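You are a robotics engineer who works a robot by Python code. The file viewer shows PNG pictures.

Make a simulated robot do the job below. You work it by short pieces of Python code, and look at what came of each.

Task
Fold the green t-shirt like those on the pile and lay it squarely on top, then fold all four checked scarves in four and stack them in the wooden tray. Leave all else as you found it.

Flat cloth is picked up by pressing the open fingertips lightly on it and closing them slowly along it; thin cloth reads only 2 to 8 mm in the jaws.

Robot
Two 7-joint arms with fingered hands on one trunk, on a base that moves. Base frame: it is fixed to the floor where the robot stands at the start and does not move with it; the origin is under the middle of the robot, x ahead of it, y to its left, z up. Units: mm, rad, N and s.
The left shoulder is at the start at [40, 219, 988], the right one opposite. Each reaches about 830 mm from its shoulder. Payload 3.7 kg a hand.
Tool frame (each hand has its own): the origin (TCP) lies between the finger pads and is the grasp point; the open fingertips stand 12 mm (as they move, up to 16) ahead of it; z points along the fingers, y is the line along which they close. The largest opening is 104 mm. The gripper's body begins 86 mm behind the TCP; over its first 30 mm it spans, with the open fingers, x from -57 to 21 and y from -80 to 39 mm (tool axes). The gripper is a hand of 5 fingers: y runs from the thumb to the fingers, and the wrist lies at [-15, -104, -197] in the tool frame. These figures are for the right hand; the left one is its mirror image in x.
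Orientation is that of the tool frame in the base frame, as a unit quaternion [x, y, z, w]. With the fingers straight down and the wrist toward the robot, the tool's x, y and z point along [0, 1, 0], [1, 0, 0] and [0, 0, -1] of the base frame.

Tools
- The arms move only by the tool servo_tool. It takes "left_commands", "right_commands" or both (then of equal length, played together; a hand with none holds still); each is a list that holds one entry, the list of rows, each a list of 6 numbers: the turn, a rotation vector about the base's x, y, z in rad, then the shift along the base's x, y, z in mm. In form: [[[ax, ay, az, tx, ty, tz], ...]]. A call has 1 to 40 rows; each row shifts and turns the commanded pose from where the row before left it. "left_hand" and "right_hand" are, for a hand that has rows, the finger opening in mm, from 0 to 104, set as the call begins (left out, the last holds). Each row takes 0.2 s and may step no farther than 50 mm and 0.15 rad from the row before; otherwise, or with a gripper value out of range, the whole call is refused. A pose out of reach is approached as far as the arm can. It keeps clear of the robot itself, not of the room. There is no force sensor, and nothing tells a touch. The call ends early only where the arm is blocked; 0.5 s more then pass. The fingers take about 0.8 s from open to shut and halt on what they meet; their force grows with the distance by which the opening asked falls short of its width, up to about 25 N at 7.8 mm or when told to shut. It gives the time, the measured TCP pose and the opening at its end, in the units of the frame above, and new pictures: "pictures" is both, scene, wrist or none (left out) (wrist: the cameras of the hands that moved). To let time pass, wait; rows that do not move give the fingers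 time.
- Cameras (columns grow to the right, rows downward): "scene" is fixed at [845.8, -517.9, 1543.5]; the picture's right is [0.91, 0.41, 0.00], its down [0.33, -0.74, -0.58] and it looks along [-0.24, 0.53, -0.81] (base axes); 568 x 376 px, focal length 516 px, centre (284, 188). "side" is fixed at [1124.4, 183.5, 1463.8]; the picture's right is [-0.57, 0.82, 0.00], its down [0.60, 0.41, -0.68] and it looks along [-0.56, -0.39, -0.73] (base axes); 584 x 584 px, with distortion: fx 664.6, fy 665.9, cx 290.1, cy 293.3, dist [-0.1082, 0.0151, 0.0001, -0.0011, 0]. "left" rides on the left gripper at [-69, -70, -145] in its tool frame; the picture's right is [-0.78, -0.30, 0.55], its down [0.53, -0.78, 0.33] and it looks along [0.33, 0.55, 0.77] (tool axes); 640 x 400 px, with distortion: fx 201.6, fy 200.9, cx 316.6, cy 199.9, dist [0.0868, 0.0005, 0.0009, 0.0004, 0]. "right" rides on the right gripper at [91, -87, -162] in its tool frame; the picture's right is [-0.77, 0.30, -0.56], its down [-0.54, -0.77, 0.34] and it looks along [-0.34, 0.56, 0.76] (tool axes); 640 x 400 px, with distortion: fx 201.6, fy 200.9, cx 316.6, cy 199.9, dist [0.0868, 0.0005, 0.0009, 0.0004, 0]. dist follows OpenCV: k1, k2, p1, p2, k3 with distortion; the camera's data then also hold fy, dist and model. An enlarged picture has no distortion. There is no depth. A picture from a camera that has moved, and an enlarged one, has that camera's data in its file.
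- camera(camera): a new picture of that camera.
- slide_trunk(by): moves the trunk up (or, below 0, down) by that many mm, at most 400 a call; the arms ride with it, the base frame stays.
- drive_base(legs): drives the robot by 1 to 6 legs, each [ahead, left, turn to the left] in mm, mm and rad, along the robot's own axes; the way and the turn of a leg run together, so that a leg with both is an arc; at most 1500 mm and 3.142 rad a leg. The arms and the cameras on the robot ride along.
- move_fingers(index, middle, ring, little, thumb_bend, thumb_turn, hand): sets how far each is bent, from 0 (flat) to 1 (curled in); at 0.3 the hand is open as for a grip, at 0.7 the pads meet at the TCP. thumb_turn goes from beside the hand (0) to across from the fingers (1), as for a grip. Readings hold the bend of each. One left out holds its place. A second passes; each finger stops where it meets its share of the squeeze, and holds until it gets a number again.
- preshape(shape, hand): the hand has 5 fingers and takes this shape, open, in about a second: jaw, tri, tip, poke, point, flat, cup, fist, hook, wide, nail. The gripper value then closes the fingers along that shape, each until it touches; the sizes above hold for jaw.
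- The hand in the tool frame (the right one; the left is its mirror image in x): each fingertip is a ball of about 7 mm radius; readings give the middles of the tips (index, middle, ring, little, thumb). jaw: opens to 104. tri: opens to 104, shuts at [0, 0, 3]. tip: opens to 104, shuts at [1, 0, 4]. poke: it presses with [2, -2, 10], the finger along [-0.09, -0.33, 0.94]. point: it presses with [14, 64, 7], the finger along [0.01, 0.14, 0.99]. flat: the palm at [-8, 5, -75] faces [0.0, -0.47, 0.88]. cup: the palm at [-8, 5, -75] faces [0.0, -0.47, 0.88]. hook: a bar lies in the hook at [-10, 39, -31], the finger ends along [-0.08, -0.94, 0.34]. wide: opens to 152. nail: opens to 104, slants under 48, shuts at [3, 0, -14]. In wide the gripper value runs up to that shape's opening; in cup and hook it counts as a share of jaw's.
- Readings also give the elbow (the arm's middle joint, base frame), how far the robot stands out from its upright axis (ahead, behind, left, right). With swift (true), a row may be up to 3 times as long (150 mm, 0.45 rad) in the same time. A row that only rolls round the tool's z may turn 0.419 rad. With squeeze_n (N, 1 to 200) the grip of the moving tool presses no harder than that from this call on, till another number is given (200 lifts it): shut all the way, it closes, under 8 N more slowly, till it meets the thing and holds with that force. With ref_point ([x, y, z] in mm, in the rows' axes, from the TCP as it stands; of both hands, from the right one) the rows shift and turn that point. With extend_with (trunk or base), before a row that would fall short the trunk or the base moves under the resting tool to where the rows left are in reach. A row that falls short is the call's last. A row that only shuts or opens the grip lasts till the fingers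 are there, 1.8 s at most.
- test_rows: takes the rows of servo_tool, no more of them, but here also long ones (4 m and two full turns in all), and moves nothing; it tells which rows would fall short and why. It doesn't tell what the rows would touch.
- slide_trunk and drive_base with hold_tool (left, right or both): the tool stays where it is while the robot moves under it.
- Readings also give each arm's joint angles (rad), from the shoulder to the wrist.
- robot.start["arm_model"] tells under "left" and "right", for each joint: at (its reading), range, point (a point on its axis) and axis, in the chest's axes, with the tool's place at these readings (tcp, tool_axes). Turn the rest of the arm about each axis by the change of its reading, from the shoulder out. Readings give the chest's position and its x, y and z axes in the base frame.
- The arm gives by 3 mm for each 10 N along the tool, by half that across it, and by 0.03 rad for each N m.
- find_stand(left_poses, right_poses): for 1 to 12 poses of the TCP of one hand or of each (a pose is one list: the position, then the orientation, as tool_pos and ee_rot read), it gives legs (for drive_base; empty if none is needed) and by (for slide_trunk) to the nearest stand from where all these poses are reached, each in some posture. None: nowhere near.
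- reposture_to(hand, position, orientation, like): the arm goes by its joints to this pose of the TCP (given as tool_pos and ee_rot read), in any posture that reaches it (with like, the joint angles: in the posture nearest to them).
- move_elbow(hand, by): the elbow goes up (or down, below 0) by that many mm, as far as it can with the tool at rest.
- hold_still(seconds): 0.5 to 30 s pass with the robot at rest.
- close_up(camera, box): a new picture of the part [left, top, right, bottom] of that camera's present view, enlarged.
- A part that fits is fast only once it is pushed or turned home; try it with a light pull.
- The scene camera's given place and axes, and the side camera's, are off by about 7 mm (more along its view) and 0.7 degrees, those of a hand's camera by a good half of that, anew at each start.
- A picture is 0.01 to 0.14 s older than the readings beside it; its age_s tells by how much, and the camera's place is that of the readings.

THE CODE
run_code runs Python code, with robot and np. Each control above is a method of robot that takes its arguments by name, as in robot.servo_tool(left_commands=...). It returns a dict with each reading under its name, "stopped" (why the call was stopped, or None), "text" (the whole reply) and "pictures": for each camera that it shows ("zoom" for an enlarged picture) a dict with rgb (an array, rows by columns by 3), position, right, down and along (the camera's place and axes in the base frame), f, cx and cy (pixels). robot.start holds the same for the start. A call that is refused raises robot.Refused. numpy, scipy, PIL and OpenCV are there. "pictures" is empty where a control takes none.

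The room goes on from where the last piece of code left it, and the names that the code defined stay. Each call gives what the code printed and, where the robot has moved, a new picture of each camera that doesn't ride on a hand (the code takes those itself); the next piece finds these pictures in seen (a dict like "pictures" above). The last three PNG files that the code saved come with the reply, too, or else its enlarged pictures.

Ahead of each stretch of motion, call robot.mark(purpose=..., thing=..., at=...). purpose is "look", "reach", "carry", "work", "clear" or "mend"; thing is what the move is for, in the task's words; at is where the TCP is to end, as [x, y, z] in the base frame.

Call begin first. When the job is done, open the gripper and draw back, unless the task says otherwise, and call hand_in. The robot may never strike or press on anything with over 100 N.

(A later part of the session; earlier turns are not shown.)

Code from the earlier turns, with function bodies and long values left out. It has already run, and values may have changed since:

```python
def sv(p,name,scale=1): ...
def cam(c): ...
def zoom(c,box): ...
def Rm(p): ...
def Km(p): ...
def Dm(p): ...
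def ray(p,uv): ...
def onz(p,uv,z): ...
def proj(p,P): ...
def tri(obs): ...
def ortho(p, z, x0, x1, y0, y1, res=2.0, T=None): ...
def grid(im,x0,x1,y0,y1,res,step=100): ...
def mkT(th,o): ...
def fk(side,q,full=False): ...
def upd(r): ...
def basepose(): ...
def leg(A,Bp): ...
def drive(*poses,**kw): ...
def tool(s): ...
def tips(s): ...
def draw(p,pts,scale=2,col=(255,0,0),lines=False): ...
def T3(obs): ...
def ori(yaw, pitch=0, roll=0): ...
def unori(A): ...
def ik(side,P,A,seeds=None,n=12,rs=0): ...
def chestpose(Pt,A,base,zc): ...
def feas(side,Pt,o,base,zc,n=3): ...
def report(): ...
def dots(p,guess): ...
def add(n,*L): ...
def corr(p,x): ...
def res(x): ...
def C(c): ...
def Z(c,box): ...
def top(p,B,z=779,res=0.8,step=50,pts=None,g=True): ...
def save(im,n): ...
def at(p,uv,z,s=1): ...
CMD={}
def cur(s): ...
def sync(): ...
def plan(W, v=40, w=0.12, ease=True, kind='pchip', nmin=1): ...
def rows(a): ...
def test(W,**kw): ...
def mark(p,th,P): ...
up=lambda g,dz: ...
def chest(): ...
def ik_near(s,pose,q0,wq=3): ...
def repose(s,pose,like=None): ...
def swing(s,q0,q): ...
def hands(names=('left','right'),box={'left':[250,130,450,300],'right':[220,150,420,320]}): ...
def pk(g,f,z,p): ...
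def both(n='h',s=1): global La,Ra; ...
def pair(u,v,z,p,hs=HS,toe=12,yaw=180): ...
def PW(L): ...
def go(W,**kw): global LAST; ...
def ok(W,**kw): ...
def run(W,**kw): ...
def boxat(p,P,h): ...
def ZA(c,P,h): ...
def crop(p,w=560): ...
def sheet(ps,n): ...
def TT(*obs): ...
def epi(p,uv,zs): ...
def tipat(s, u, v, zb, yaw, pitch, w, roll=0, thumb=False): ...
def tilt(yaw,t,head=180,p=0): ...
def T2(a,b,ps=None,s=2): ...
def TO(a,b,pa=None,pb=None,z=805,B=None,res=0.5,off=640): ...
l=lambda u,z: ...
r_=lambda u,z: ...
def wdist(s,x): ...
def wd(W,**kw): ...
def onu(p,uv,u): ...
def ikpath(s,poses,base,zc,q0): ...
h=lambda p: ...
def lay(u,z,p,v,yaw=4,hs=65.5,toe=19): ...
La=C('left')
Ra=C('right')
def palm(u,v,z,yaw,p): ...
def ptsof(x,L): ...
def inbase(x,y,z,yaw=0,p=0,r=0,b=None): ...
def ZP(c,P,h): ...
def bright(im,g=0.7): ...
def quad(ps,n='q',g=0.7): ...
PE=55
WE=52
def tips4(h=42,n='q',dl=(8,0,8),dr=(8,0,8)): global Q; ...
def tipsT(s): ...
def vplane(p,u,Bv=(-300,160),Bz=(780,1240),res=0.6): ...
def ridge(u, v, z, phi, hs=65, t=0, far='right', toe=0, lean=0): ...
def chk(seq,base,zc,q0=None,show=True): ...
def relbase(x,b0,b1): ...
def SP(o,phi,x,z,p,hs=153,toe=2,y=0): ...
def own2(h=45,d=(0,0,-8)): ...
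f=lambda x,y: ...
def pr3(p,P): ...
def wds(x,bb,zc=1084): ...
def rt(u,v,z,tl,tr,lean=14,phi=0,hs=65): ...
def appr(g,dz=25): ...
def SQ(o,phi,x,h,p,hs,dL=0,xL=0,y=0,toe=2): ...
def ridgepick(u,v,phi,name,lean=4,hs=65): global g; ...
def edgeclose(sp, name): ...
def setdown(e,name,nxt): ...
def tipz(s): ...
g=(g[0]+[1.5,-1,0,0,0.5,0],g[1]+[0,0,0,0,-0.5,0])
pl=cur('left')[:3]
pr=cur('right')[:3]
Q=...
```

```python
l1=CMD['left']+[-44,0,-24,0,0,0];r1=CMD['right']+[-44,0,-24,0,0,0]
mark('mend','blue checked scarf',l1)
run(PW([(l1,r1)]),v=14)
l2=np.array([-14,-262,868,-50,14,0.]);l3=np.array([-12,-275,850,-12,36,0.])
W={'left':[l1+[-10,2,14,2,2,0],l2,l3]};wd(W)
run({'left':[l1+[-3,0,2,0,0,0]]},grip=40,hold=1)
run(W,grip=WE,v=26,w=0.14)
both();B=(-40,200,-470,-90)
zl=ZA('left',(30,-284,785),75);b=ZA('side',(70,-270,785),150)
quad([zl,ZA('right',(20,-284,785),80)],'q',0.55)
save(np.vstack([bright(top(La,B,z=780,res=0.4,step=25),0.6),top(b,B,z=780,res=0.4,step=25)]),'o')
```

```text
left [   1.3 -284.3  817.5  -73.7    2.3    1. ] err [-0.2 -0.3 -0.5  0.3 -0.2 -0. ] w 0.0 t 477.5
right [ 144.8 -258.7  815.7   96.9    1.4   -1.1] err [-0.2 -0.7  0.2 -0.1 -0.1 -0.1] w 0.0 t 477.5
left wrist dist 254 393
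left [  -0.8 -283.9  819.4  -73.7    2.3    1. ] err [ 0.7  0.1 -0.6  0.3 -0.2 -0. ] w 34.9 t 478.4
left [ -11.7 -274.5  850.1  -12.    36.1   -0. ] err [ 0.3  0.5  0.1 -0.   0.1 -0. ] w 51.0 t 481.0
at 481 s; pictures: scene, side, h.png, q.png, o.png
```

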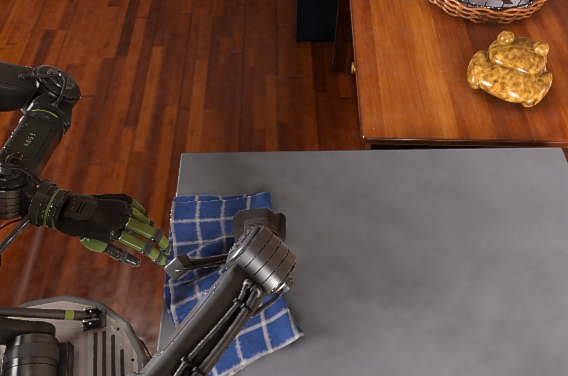

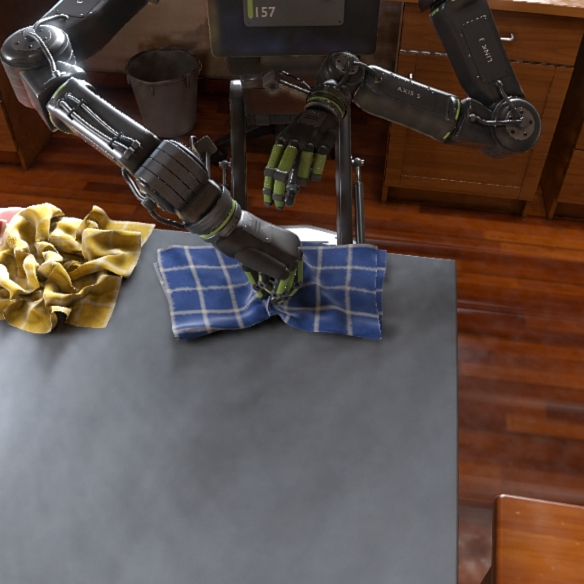

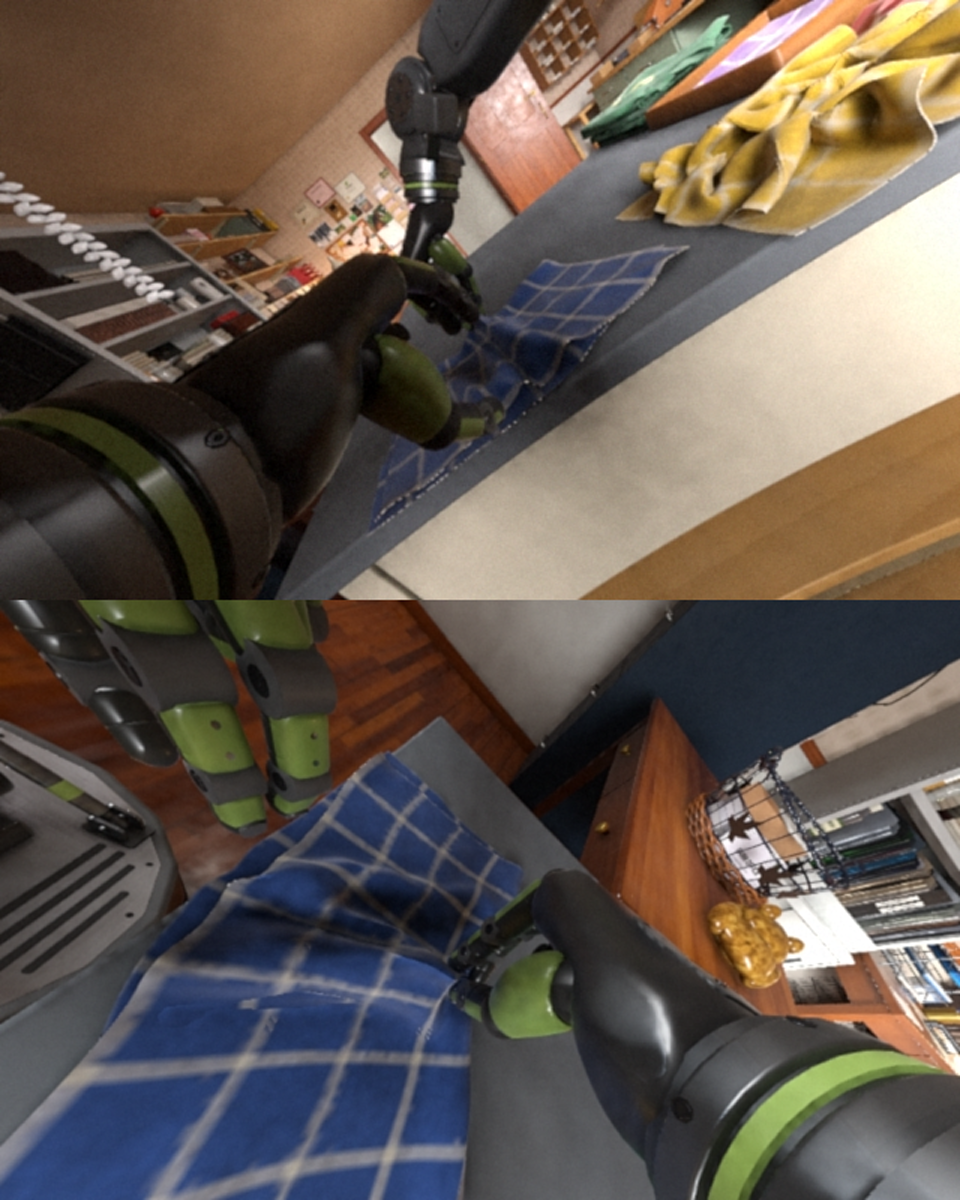

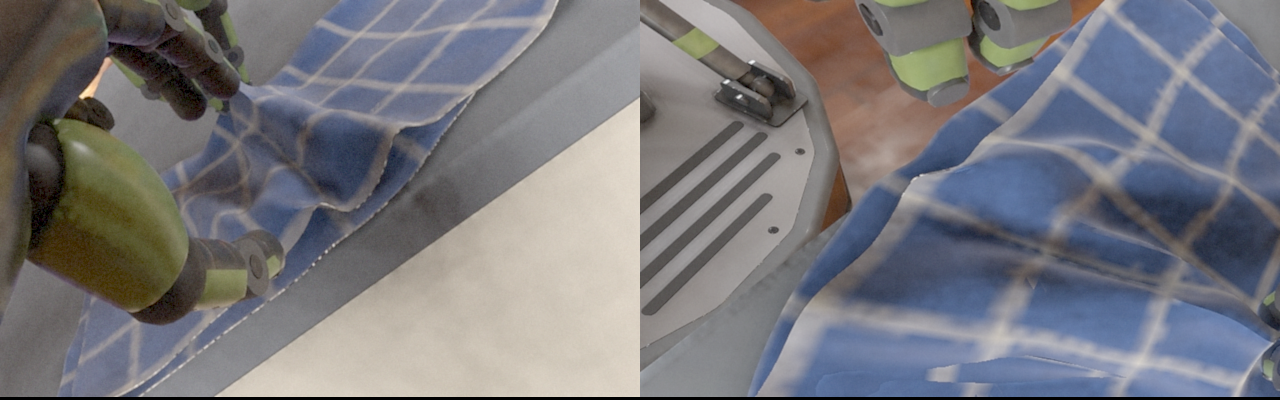

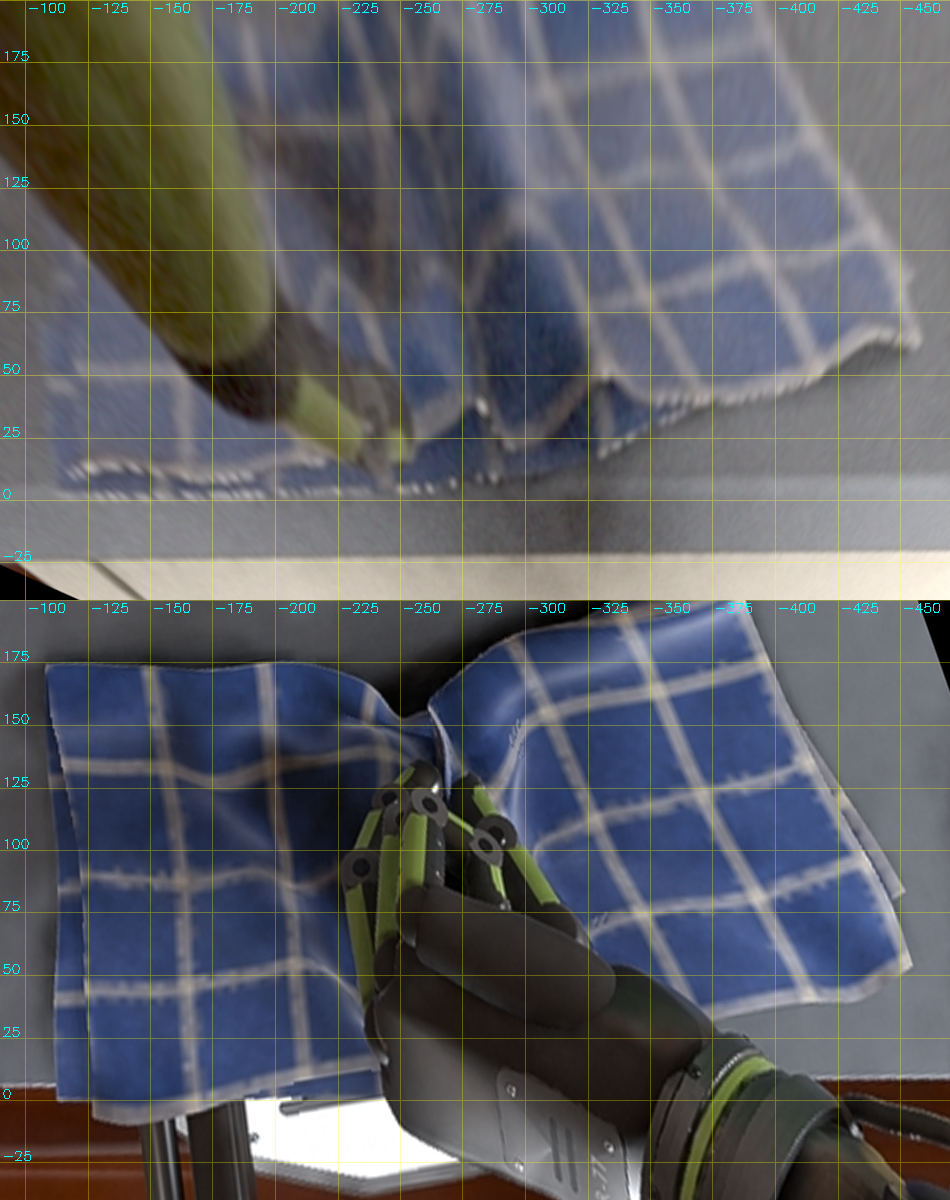

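```python
zr=ZA('right',(10,-284,782),62);zl2=ZA('left',(10,-287,782),42);B=(-30,90,-370,-200)
save(np.vstack([bright(top(zr,B,z=780,res=0.2,step=10),0.55),bright(top(zl2,B,z=780,res=0.2,step=10),0.55)]),'o');quad([zl2,zr],'q',0.5)
```

```text
at 481 s; pictures: o.png, q.png
```

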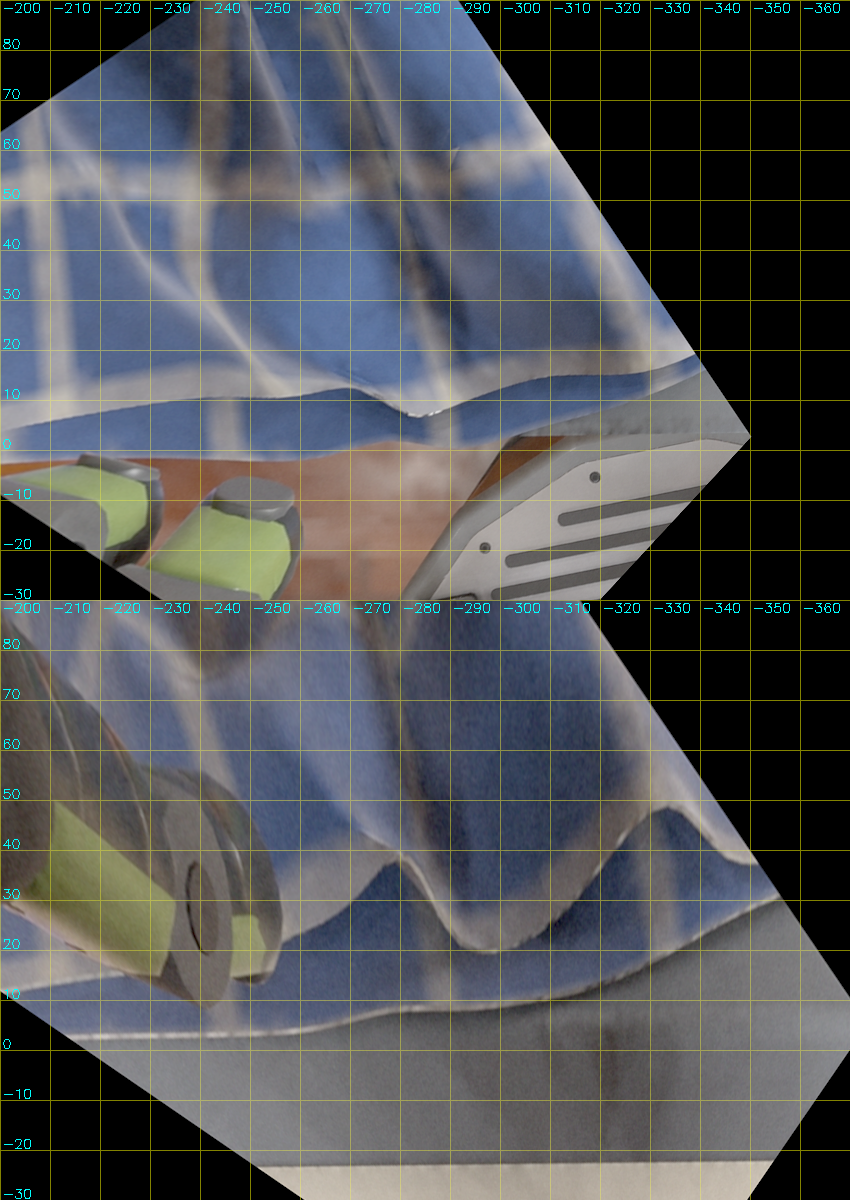

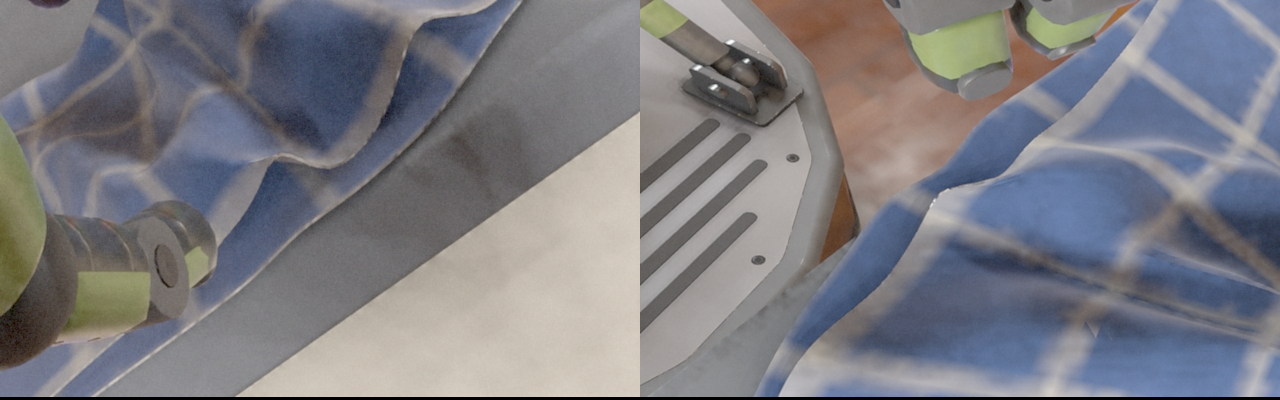

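```python
gl=tipat('left',24,-289,777.5,5,PE,WE);dl=gl+[-24,-1,0,0,0,0]
r0=CMD['right'].copy();r1=r0+[-24,-4,-3,0,0,0]
W={'left':[up(gl,48)+[-4,4,0,-5,-6,0],up(gl,20),gl,dl],'right':[r0,r0,r0,r1]};wd(W);print(ok(W))
mark('mend','blue checked scarf',dl)
run({'left':[up(gl,48)+[-4,4,0,-5,-6,0],up(gl,18)]},v=30)
run({'left':[gl,dl],'right':[r0,r1]},v=9,ease=False)
pl=cur('left')[:3]+[12,0,14]
Q=[ZA('left',pl,42),ZA('right',pl,48)];quad(Q,'q',0.5);print(tipz('left'))
```

```text
left wrist dist 266 397
right wrist dist 493 517
True
left [   2.1 -293.6  781.1    5.1   55.    -0.2] err [ 0.3 -0.2  0.2  0.1  0.  -0.2] w 51.0 t 482.6
left [ -23.1 -294.6  763.7    5.1   55.3   -0.3] err [-0.9 -0.1  0.8  0.1  0.3 -0.3] w 52.1 t 484.8
right [ 122.  -261.3  812.5   96.9    1.5   -1. ] err [ 1.   0.7  0.  -0.1 -0.  -0. ] w 0.0 t 484.8
[[  -1.1 -301.5  788.4]
 [  -2.8 -283.6  789.4]
 [ -39.5 -296.   734.3]]
at 485 s; pictures: scene, side, q.png
```

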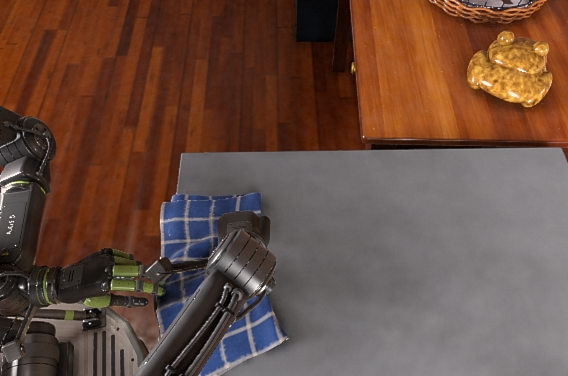

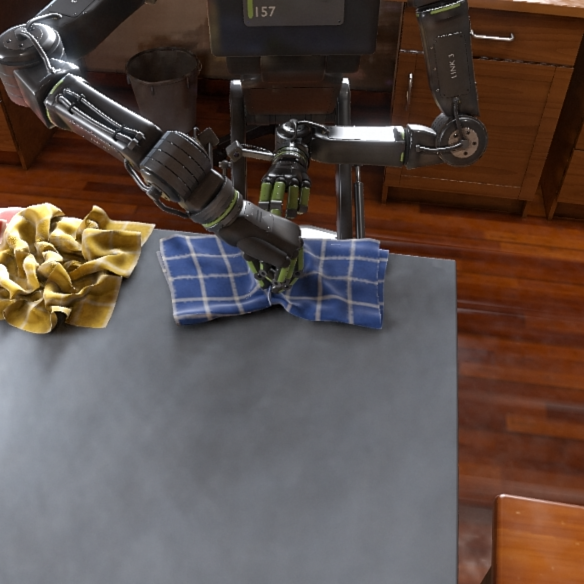

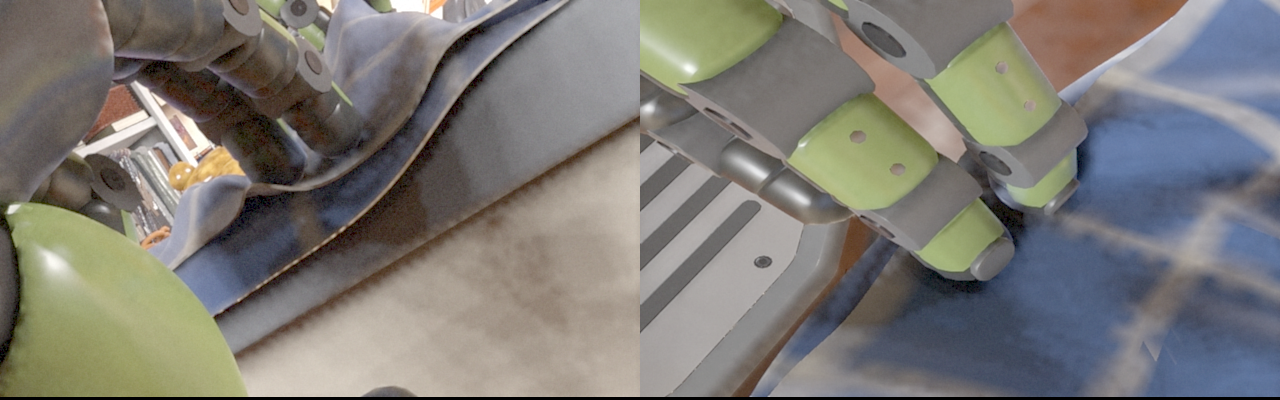

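```python
s1=tipat('left',1,-290,779,5,72,24);s2=np.array([-10.5,-291,793,5,66,0.])
W={'left':[s1,s2]};wd(W);print(s1,ok(W))
mark('mend','blue checked scarf',s2)
run({'left':[s1]},grip=24,sq=7,v=12,ease=False,hold=1)
q1=[ZA('left',cur('left')[:3]+[3,0,0],42)];print(tipz('left'))
run({'left':[s2]},grip=0,sq=7,hold=4,v=12,ease=False)
pl=cur('left')[:3]
quad(q1+[ZA('left',pl,36),ZA('right',pl,48),ZA('scene',pl,30)],'q',0.5);print(tipz('left'))
```

```text
left wrist dist 390 436
[  -8.6 -293.3  772.2    5.    72.     0. ] True
left [  -9.  -293.2  772.3    4.7   72.2    0.3] err [-0.4  0.2  0.1 -0.3  0.2  0.3] w 23.1 t 487.0
[[   1.2 -301.7  789.2]
 [  -0.3 -284.8  790.2]
 [ -12.2 -293.5  752.5]]
left [ -10.7 -290.3  792.7    5.2   66.1   -0.3] err [-0.2  0.7 -0.3  0.2  0.1 -0.3] w 0.0 t 489.2
[[  -5.9 -297.7  793.4]
 [  -5.5 -280.9  793. ]
 [ -11.  -289.6  783.2]]
at 489 s; pictures: scene, side, q.png
```

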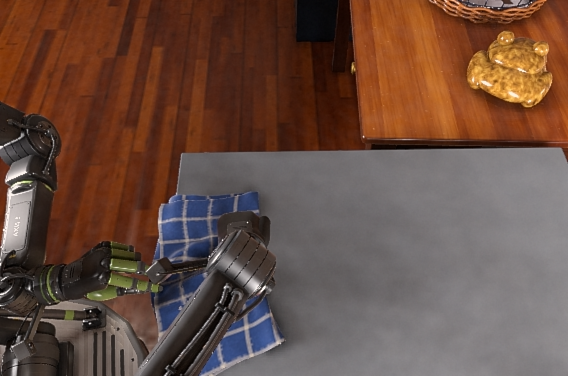

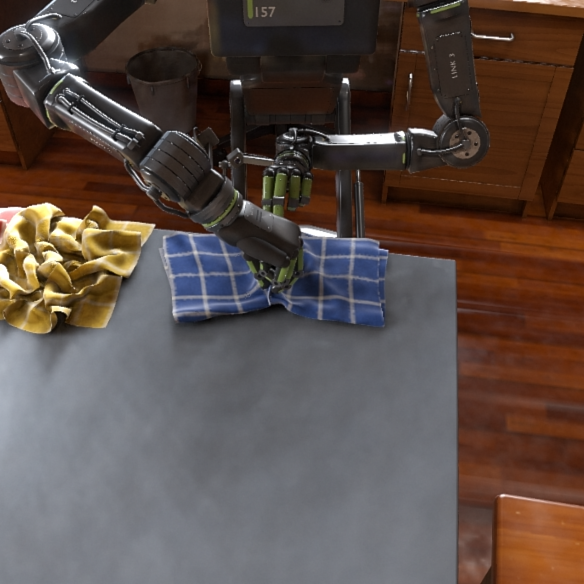

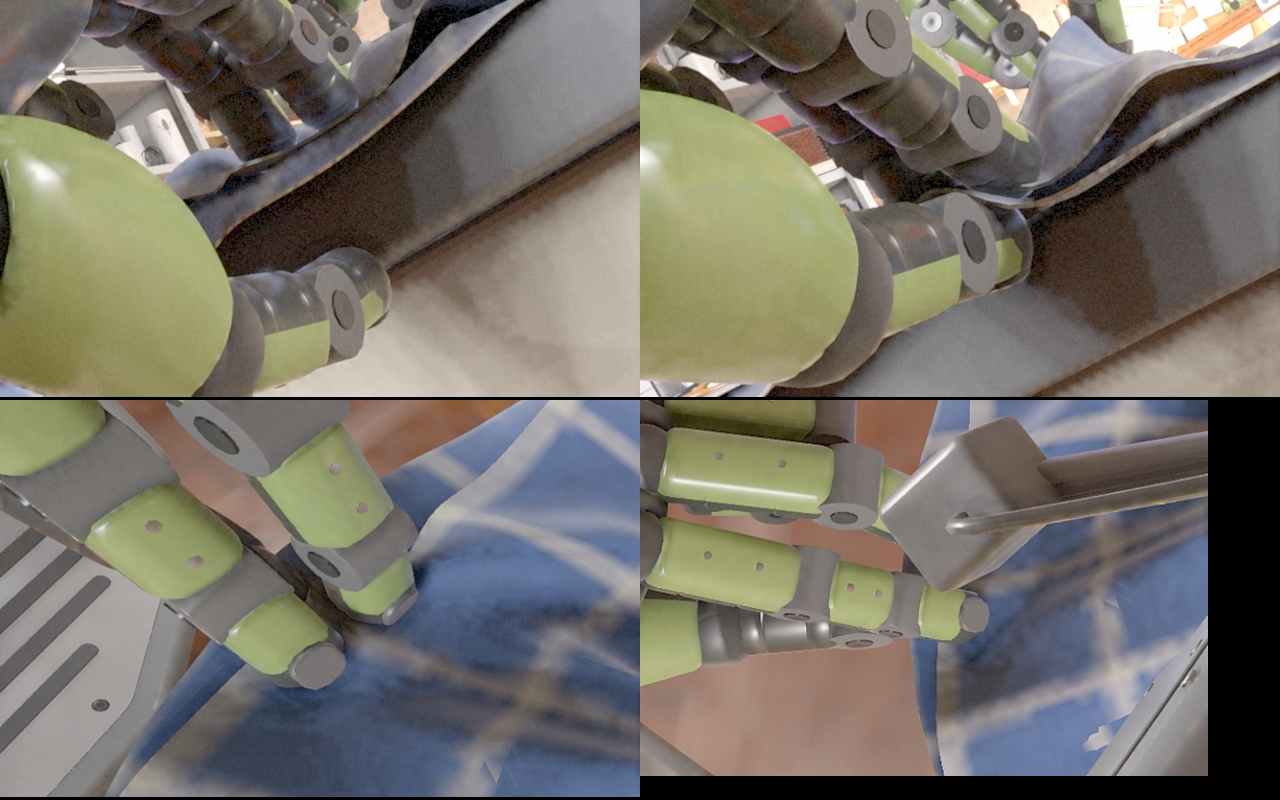

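```python
def rq(u,v,z,phi=0,tr=15,lean=5,pl=40,toe=10,hs=70,rl=0):
    c,s=np.cos(np.radians(phi)),np.sin(np.radians(phi))
    return np.array([u-(hs+2)*c,v-(hs+2)*s,z+13,phi-toe,pl,rl]),np.array([u+hs*c,v+hs*s,z,phi+90,tr,-lean])
BT=(-262,-850,27);b0=basepose()
T0=rq(346,-668,1005,tr=18)
cp=[relbase(x,BT,b0) for x in T0];print(cp)
seq=[T0,rq(346,-668,962,tr=18),rq(346,-792,908,tr=18),rq(346,-881,834,tr=18,pl=35)]
print([wds(x,BT) for x in seq])
h0=rq(62,-275,822,12,tr=2,lean=1,pl=60,toe=7,hs=67);h1=rq(80,-272,880,9,tr=4,lean=2,pl=52,toe=8,hs=68);h2=rq(125,-280,975,2,tr=9,lean=3,pl=44,hs=69)
W=PW([h0,h1,h2,cp]);wd(W)
mark('work','blue checked scarf',cp[0])
run(W,grip=0,sq=10,v=24)
both();Pc=(np.array(cp[0][:3])+cp[1][:3])/2-[0,0,90];a=ZA('scene',Pc,90);b=ZA('side',Pc,130);sheet([a,b],'a');report()
```

```text
[array([ 169.9, -293.8, 1018. ,  -25.9,   40. ,    0. ]), array([ 306.5, -332.7, 1005. ,   74.1,   18. ,   -5. ])]
[[401, 583], [402, 579], [421, 548], [473, 551]]
left wrist dist 276 402
right wrist dist 494 581
left [ 170.6 -293.5 1017.3  -25.9   39.9   -0. ] err [ 0.7  0.4 -0.7 -0.  -0.1 -0. ] w 0.0 t 492.9
right [ 307.6 -332.6 1004.6   74.1   18.    -4.8] err [ 1.2  0.  -0.4 -0.1 -0.   0.2] w 0.0 t 492.9
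a offsets [  0 568]
left [ 170.6 -293.5 1017.3] [-25.9  39.9  -0. ] w 0.0 q [1.06, 0.28, -0.9, 1.86, 0.41, -1.02, 0.63] elbow [-141.   23.  949.]
right [ 307.6 -332.6 1004.6] [74.1 18.  -4.8] w 0.0 q [1.62, 0.48, -1.35, 0.78, 2.1, -1.06, -0.94] elbow [  -5. -604. 1107.]
base [-395.5 -322.3   11.1] chest z 1088.3 t 492.9
at 494 s; pictures: scene, side, h.png, a.png
```

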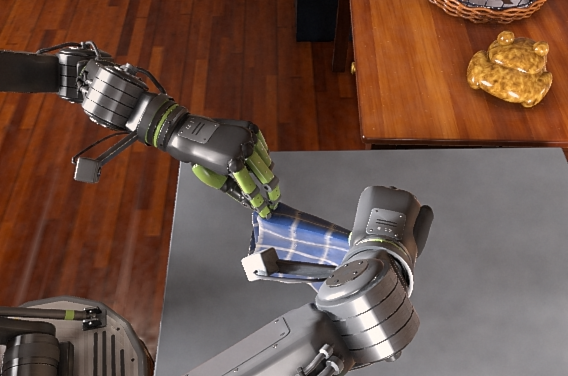

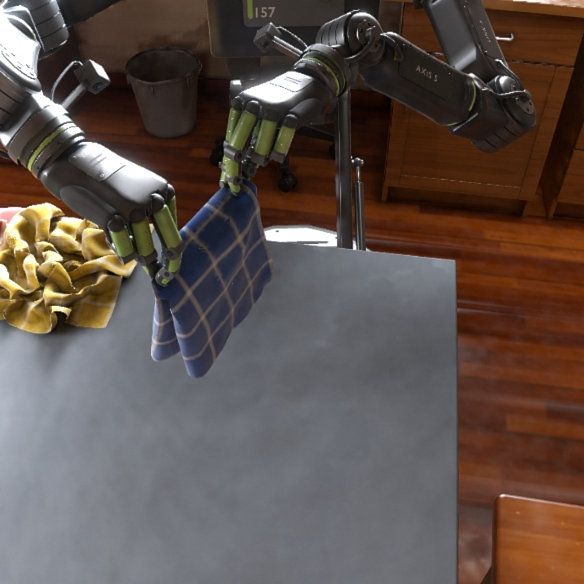

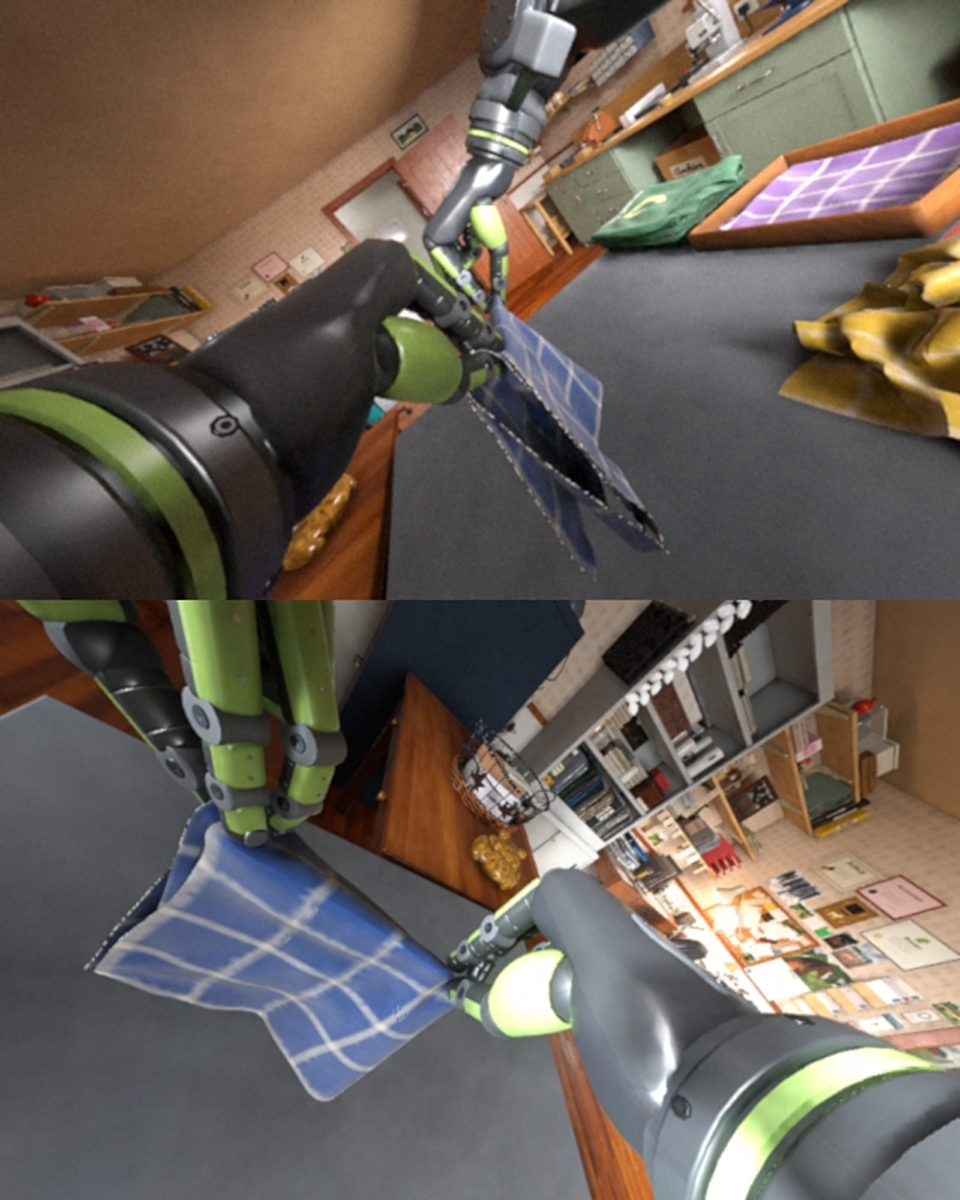

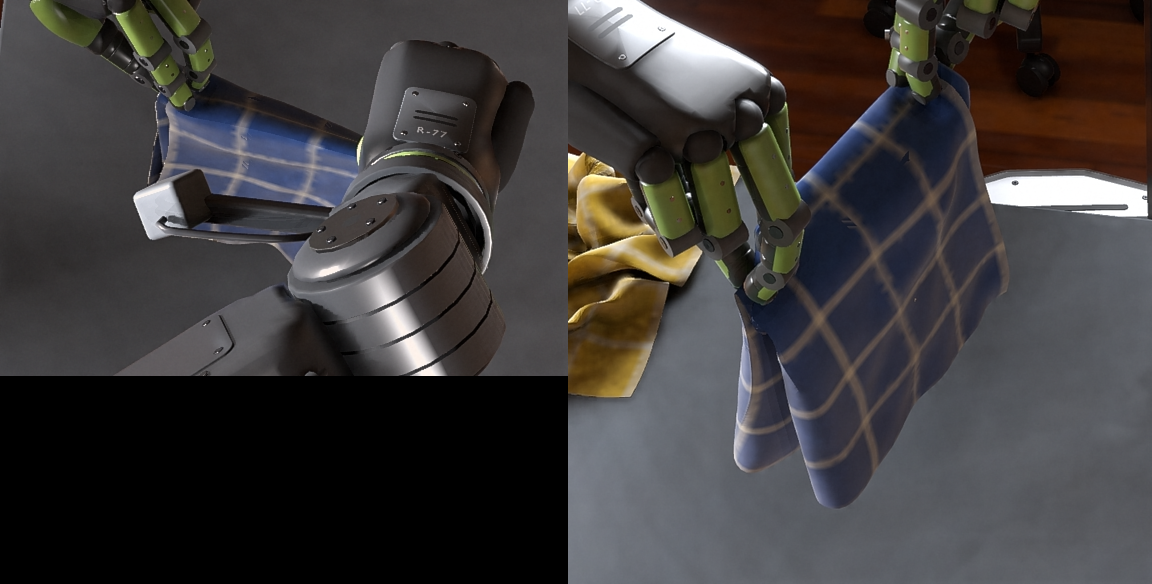

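```python
mark('carry','blue checked scarf',T0[0])
r=drive((-280,-630,26),BT);sync();report();both()
B=(180,520,-970,-620)
save(np.hstack([top(La,B,z=819,res=0.5),top(Ra,B,z=819,res=0.5)]),'o')
```

```text
base [-268.1 -848.6   26.3] t 497.8
left [ 271.1 -667.5 1017.1] [-10.4  39.9   0.2] w 0.0 q [1.06, 0.28, -0.9, 1.86, 0.41, -1.02, 0.63] elbow [-115. -445.  948.]
right [ 413.4 -668.  1004.6] [89.7 18.  -5. ] w 0.0 q [1.62, 0.48, -1.35, 0.79, 2.1, -1.06, -0.94] elbow [  186. -1012.  1107.]
base [-268.1 -848.6   26.3] chest z 1088.2 t 497.8
at 499 s; pictures: scene, side, h.png, o.png
```

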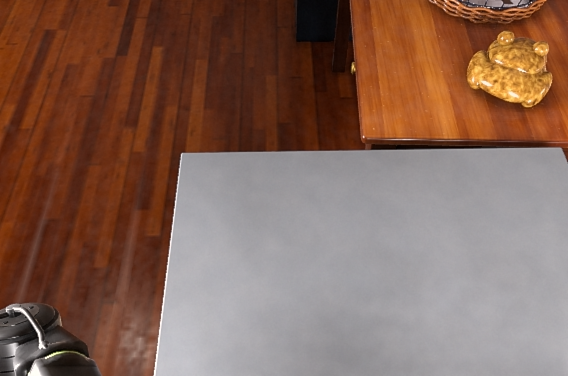

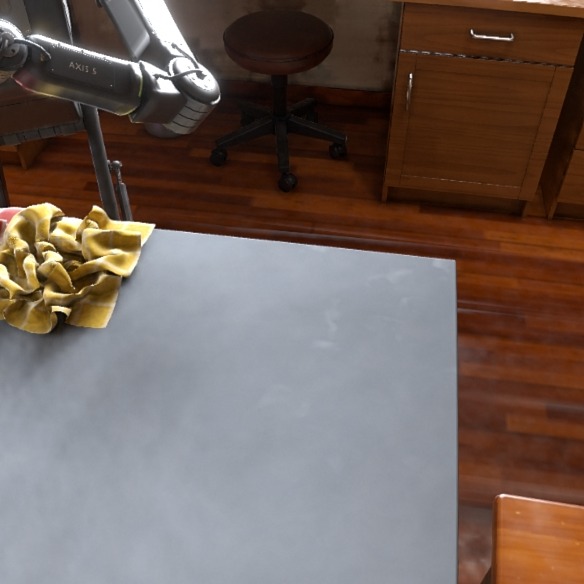

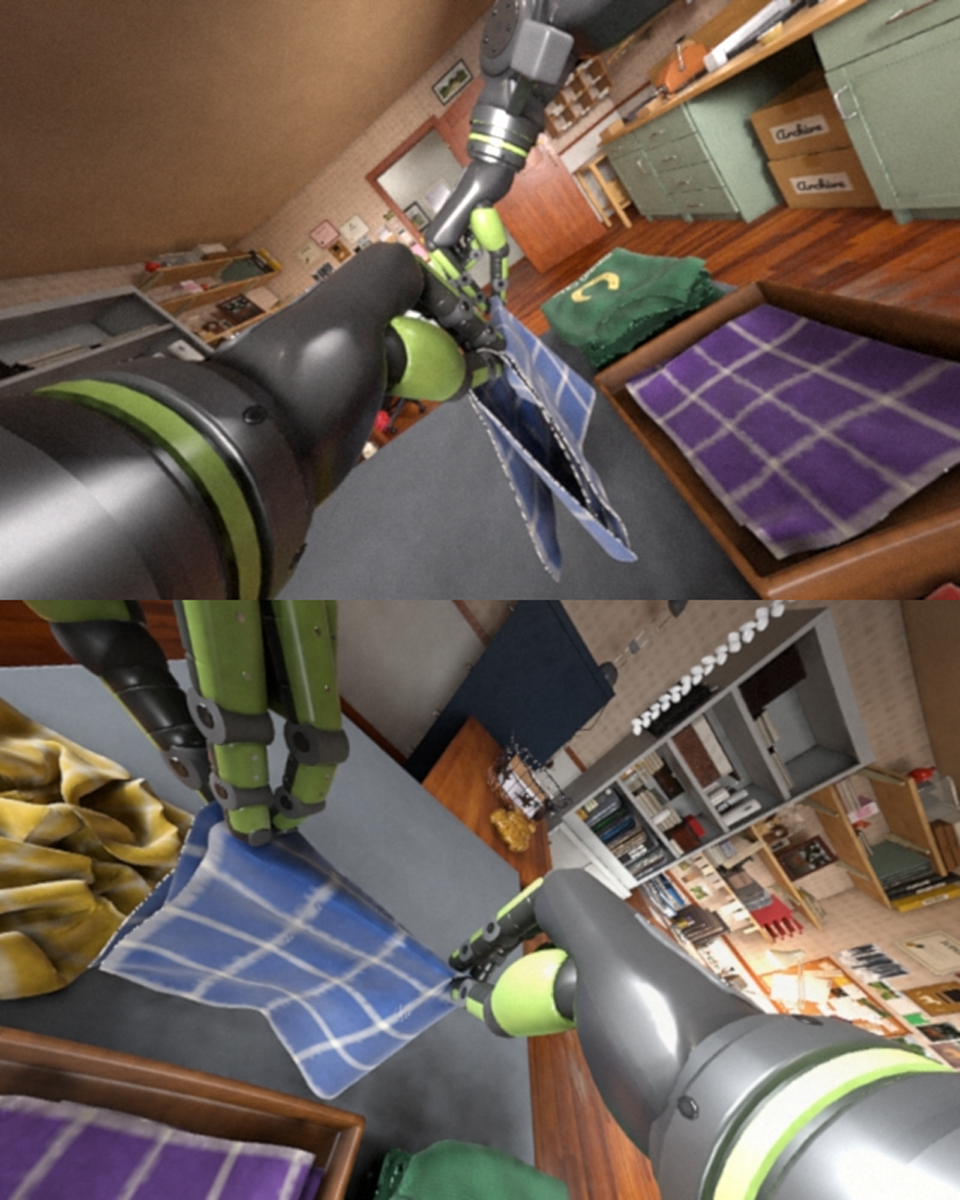

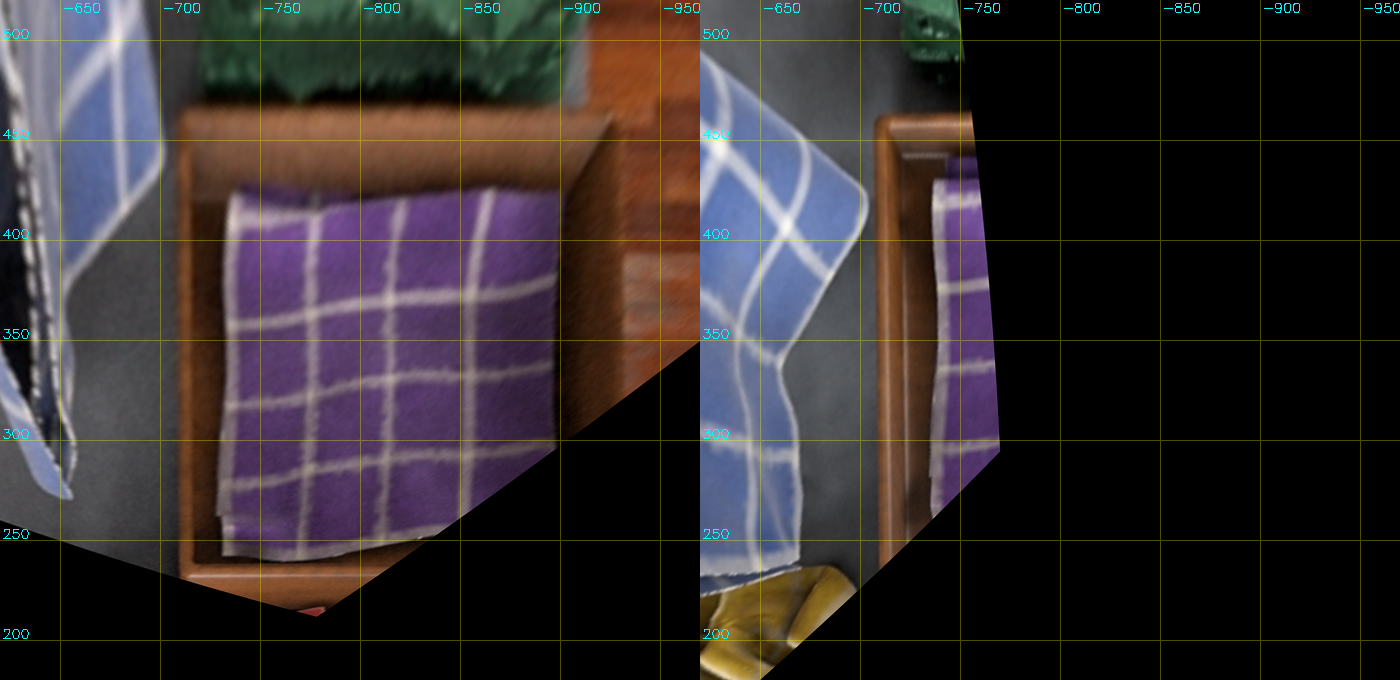

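```python
import datetime, inspect
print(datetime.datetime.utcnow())
report()
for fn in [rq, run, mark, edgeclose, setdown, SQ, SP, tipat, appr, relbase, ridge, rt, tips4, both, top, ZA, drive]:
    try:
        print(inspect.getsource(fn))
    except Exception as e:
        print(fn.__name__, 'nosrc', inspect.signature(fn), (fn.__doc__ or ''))
La,Ra=both()
```

```text
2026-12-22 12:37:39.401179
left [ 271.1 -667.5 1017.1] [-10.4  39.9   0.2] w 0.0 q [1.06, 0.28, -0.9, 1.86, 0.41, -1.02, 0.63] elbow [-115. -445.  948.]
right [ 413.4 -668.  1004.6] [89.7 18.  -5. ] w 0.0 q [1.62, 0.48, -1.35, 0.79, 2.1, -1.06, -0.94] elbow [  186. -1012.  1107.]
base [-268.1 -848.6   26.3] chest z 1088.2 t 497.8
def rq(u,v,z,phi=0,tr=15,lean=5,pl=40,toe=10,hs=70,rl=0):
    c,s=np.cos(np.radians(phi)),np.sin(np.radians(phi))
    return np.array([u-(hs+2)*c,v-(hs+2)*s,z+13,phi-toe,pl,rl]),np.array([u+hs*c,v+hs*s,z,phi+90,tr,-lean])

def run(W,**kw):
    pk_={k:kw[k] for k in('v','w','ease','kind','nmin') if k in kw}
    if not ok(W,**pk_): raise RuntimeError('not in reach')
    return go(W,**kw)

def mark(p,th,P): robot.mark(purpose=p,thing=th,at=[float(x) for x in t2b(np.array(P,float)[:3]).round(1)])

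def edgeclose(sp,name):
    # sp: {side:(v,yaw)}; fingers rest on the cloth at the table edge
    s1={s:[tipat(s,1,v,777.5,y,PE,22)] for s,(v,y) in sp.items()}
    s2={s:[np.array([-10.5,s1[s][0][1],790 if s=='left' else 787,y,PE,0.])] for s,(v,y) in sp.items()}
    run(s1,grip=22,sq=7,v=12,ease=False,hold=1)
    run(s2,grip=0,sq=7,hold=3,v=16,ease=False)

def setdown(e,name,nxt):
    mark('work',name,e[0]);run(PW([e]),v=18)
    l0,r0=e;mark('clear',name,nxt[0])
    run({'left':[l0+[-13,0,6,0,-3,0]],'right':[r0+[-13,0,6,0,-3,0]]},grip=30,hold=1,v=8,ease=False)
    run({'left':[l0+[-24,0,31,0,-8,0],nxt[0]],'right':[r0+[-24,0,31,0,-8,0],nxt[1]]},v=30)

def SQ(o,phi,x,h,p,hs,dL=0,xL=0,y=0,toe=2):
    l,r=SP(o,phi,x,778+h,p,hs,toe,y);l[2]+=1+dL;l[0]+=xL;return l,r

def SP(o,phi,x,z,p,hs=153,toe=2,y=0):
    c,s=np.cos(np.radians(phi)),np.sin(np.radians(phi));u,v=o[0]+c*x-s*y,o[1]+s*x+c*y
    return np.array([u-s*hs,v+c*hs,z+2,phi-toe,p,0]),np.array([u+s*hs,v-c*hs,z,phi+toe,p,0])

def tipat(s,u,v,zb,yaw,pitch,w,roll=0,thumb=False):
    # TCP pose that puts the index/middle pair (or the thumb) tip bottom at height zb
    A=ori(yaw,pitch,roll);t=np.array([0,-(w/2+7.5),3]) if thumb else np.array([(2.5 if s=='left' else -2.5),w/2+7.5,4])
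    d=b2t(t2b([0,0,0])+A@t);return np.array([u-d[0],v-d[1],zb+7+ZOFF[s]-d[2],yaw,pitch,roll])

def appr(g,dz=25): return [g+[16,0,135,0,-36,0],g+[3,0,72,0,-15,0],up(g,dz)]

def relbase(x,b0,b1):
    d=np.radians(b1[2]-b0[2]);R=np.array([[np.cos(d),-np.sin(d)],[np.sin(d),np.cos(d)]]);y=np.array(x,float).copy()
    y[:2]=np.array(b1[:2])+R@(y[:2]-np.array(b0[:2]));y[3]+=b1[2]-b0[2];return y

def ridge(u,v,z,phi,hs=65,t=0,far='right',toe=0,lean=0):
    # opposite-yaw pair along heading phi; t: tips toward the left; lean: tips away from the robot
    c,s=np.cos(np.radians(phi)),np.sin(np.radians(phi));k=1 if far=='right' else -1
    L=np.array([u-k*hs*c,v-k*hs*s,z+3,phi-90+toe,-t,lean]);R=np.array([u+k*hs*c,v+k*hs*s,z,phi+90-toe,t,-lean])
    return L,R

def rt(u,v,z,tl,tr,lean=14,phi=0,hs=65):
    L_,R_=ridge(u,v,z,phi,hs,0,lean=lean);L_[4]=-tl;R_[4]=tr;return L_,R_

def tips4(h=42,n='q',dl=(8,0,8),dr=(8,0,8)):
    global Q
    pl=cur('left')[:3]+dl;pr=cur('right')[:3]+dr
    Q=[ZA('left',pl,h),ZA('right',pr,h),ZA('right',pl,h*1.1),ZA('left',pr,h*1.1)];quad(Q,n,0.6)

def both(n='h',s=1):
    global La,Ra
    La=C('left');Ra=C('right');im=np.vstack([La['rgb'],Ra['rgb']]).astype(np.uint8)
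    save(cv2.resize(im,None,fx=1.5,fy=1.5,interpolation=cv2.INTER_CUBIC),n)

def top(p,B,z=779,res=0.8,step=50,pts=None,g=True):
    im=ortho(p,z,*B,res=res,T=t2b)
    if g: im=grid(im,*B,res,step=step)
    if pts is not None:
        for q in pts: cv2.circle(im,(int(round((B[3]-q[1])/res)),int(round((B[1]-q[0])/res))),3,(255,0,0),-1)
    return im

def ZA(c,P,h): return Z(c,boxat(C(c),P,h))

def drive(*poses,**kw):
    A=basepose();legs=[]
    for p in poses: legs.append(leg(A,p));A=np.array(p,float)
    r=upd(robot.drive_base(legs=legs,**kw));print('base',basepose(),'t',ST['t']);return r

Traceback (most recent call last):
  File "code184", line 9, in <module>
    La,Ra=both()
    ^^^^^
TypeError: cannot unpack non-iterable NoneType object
at 502 s; pictures: h.png
```

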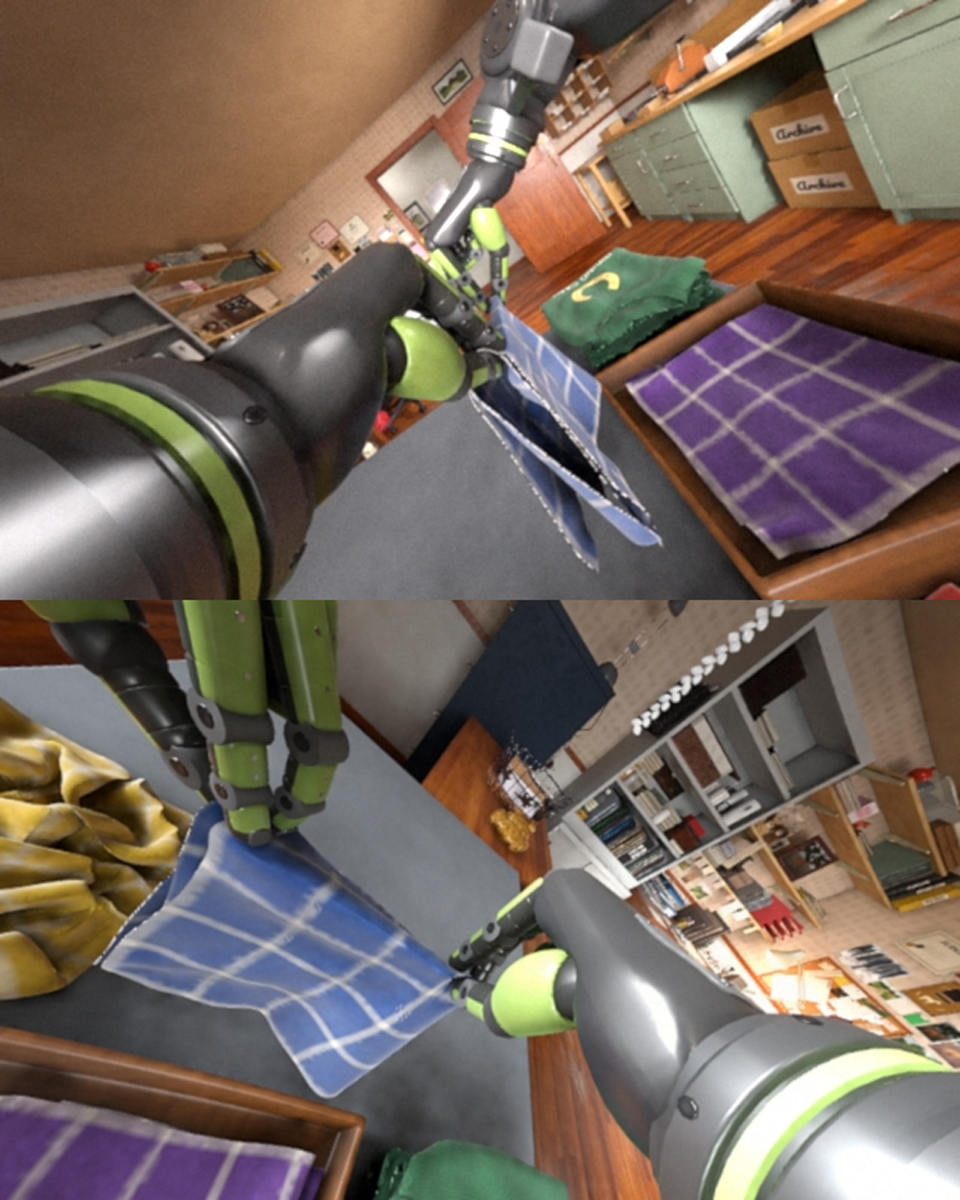

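```python
U=351
seq=[rq(U-3,-667,985,tr=18),rq(U,-670,964,tr=18),rq(U,-722,952,tr=18),rq(U,-792,910,tr=18),rq(U,-848,865,tr=18,pl=37)]
mark('carry','blue checked scarf',rq(U,-881,836,tr=18,pl=35)[1])
run(PW(seq),v=22)
report();both()
```

```text
left [ 278.9 -847.3  877.8   -9.7   37.1   -0.4] err [-0.1  0.7 -0.2  0.3  0.1 -0.4] w 0.0 t 505.5
right [ 420.7 -847.7  864.8   89.7   18.1   -4.7] err [-0.3  0.3 -0.2 -0.3  0.1  0.3] w 0.0 t 505.5
left [ 278.9 -847.3  877.8] [-9.7 37.1 -0.4] w 0.0 q [0.92, -0.08, -1.3, 1.6, -0.12, -1.01, 1.02] elbow [ -81. -561.  903.]
right [ 420.7 -847.7  864.8] [89.7 18.1 -4.7] w 0.0 q [1.27, 0.9, -1.25, 1.03, 2.23, -1.03, -1.28] elbow [  157. -1147.  1034.]
base [-268.1 -848.6   26.3] chest z 1088.5 t 505.5
at 506 s; pictures: scene, side, h.png
```

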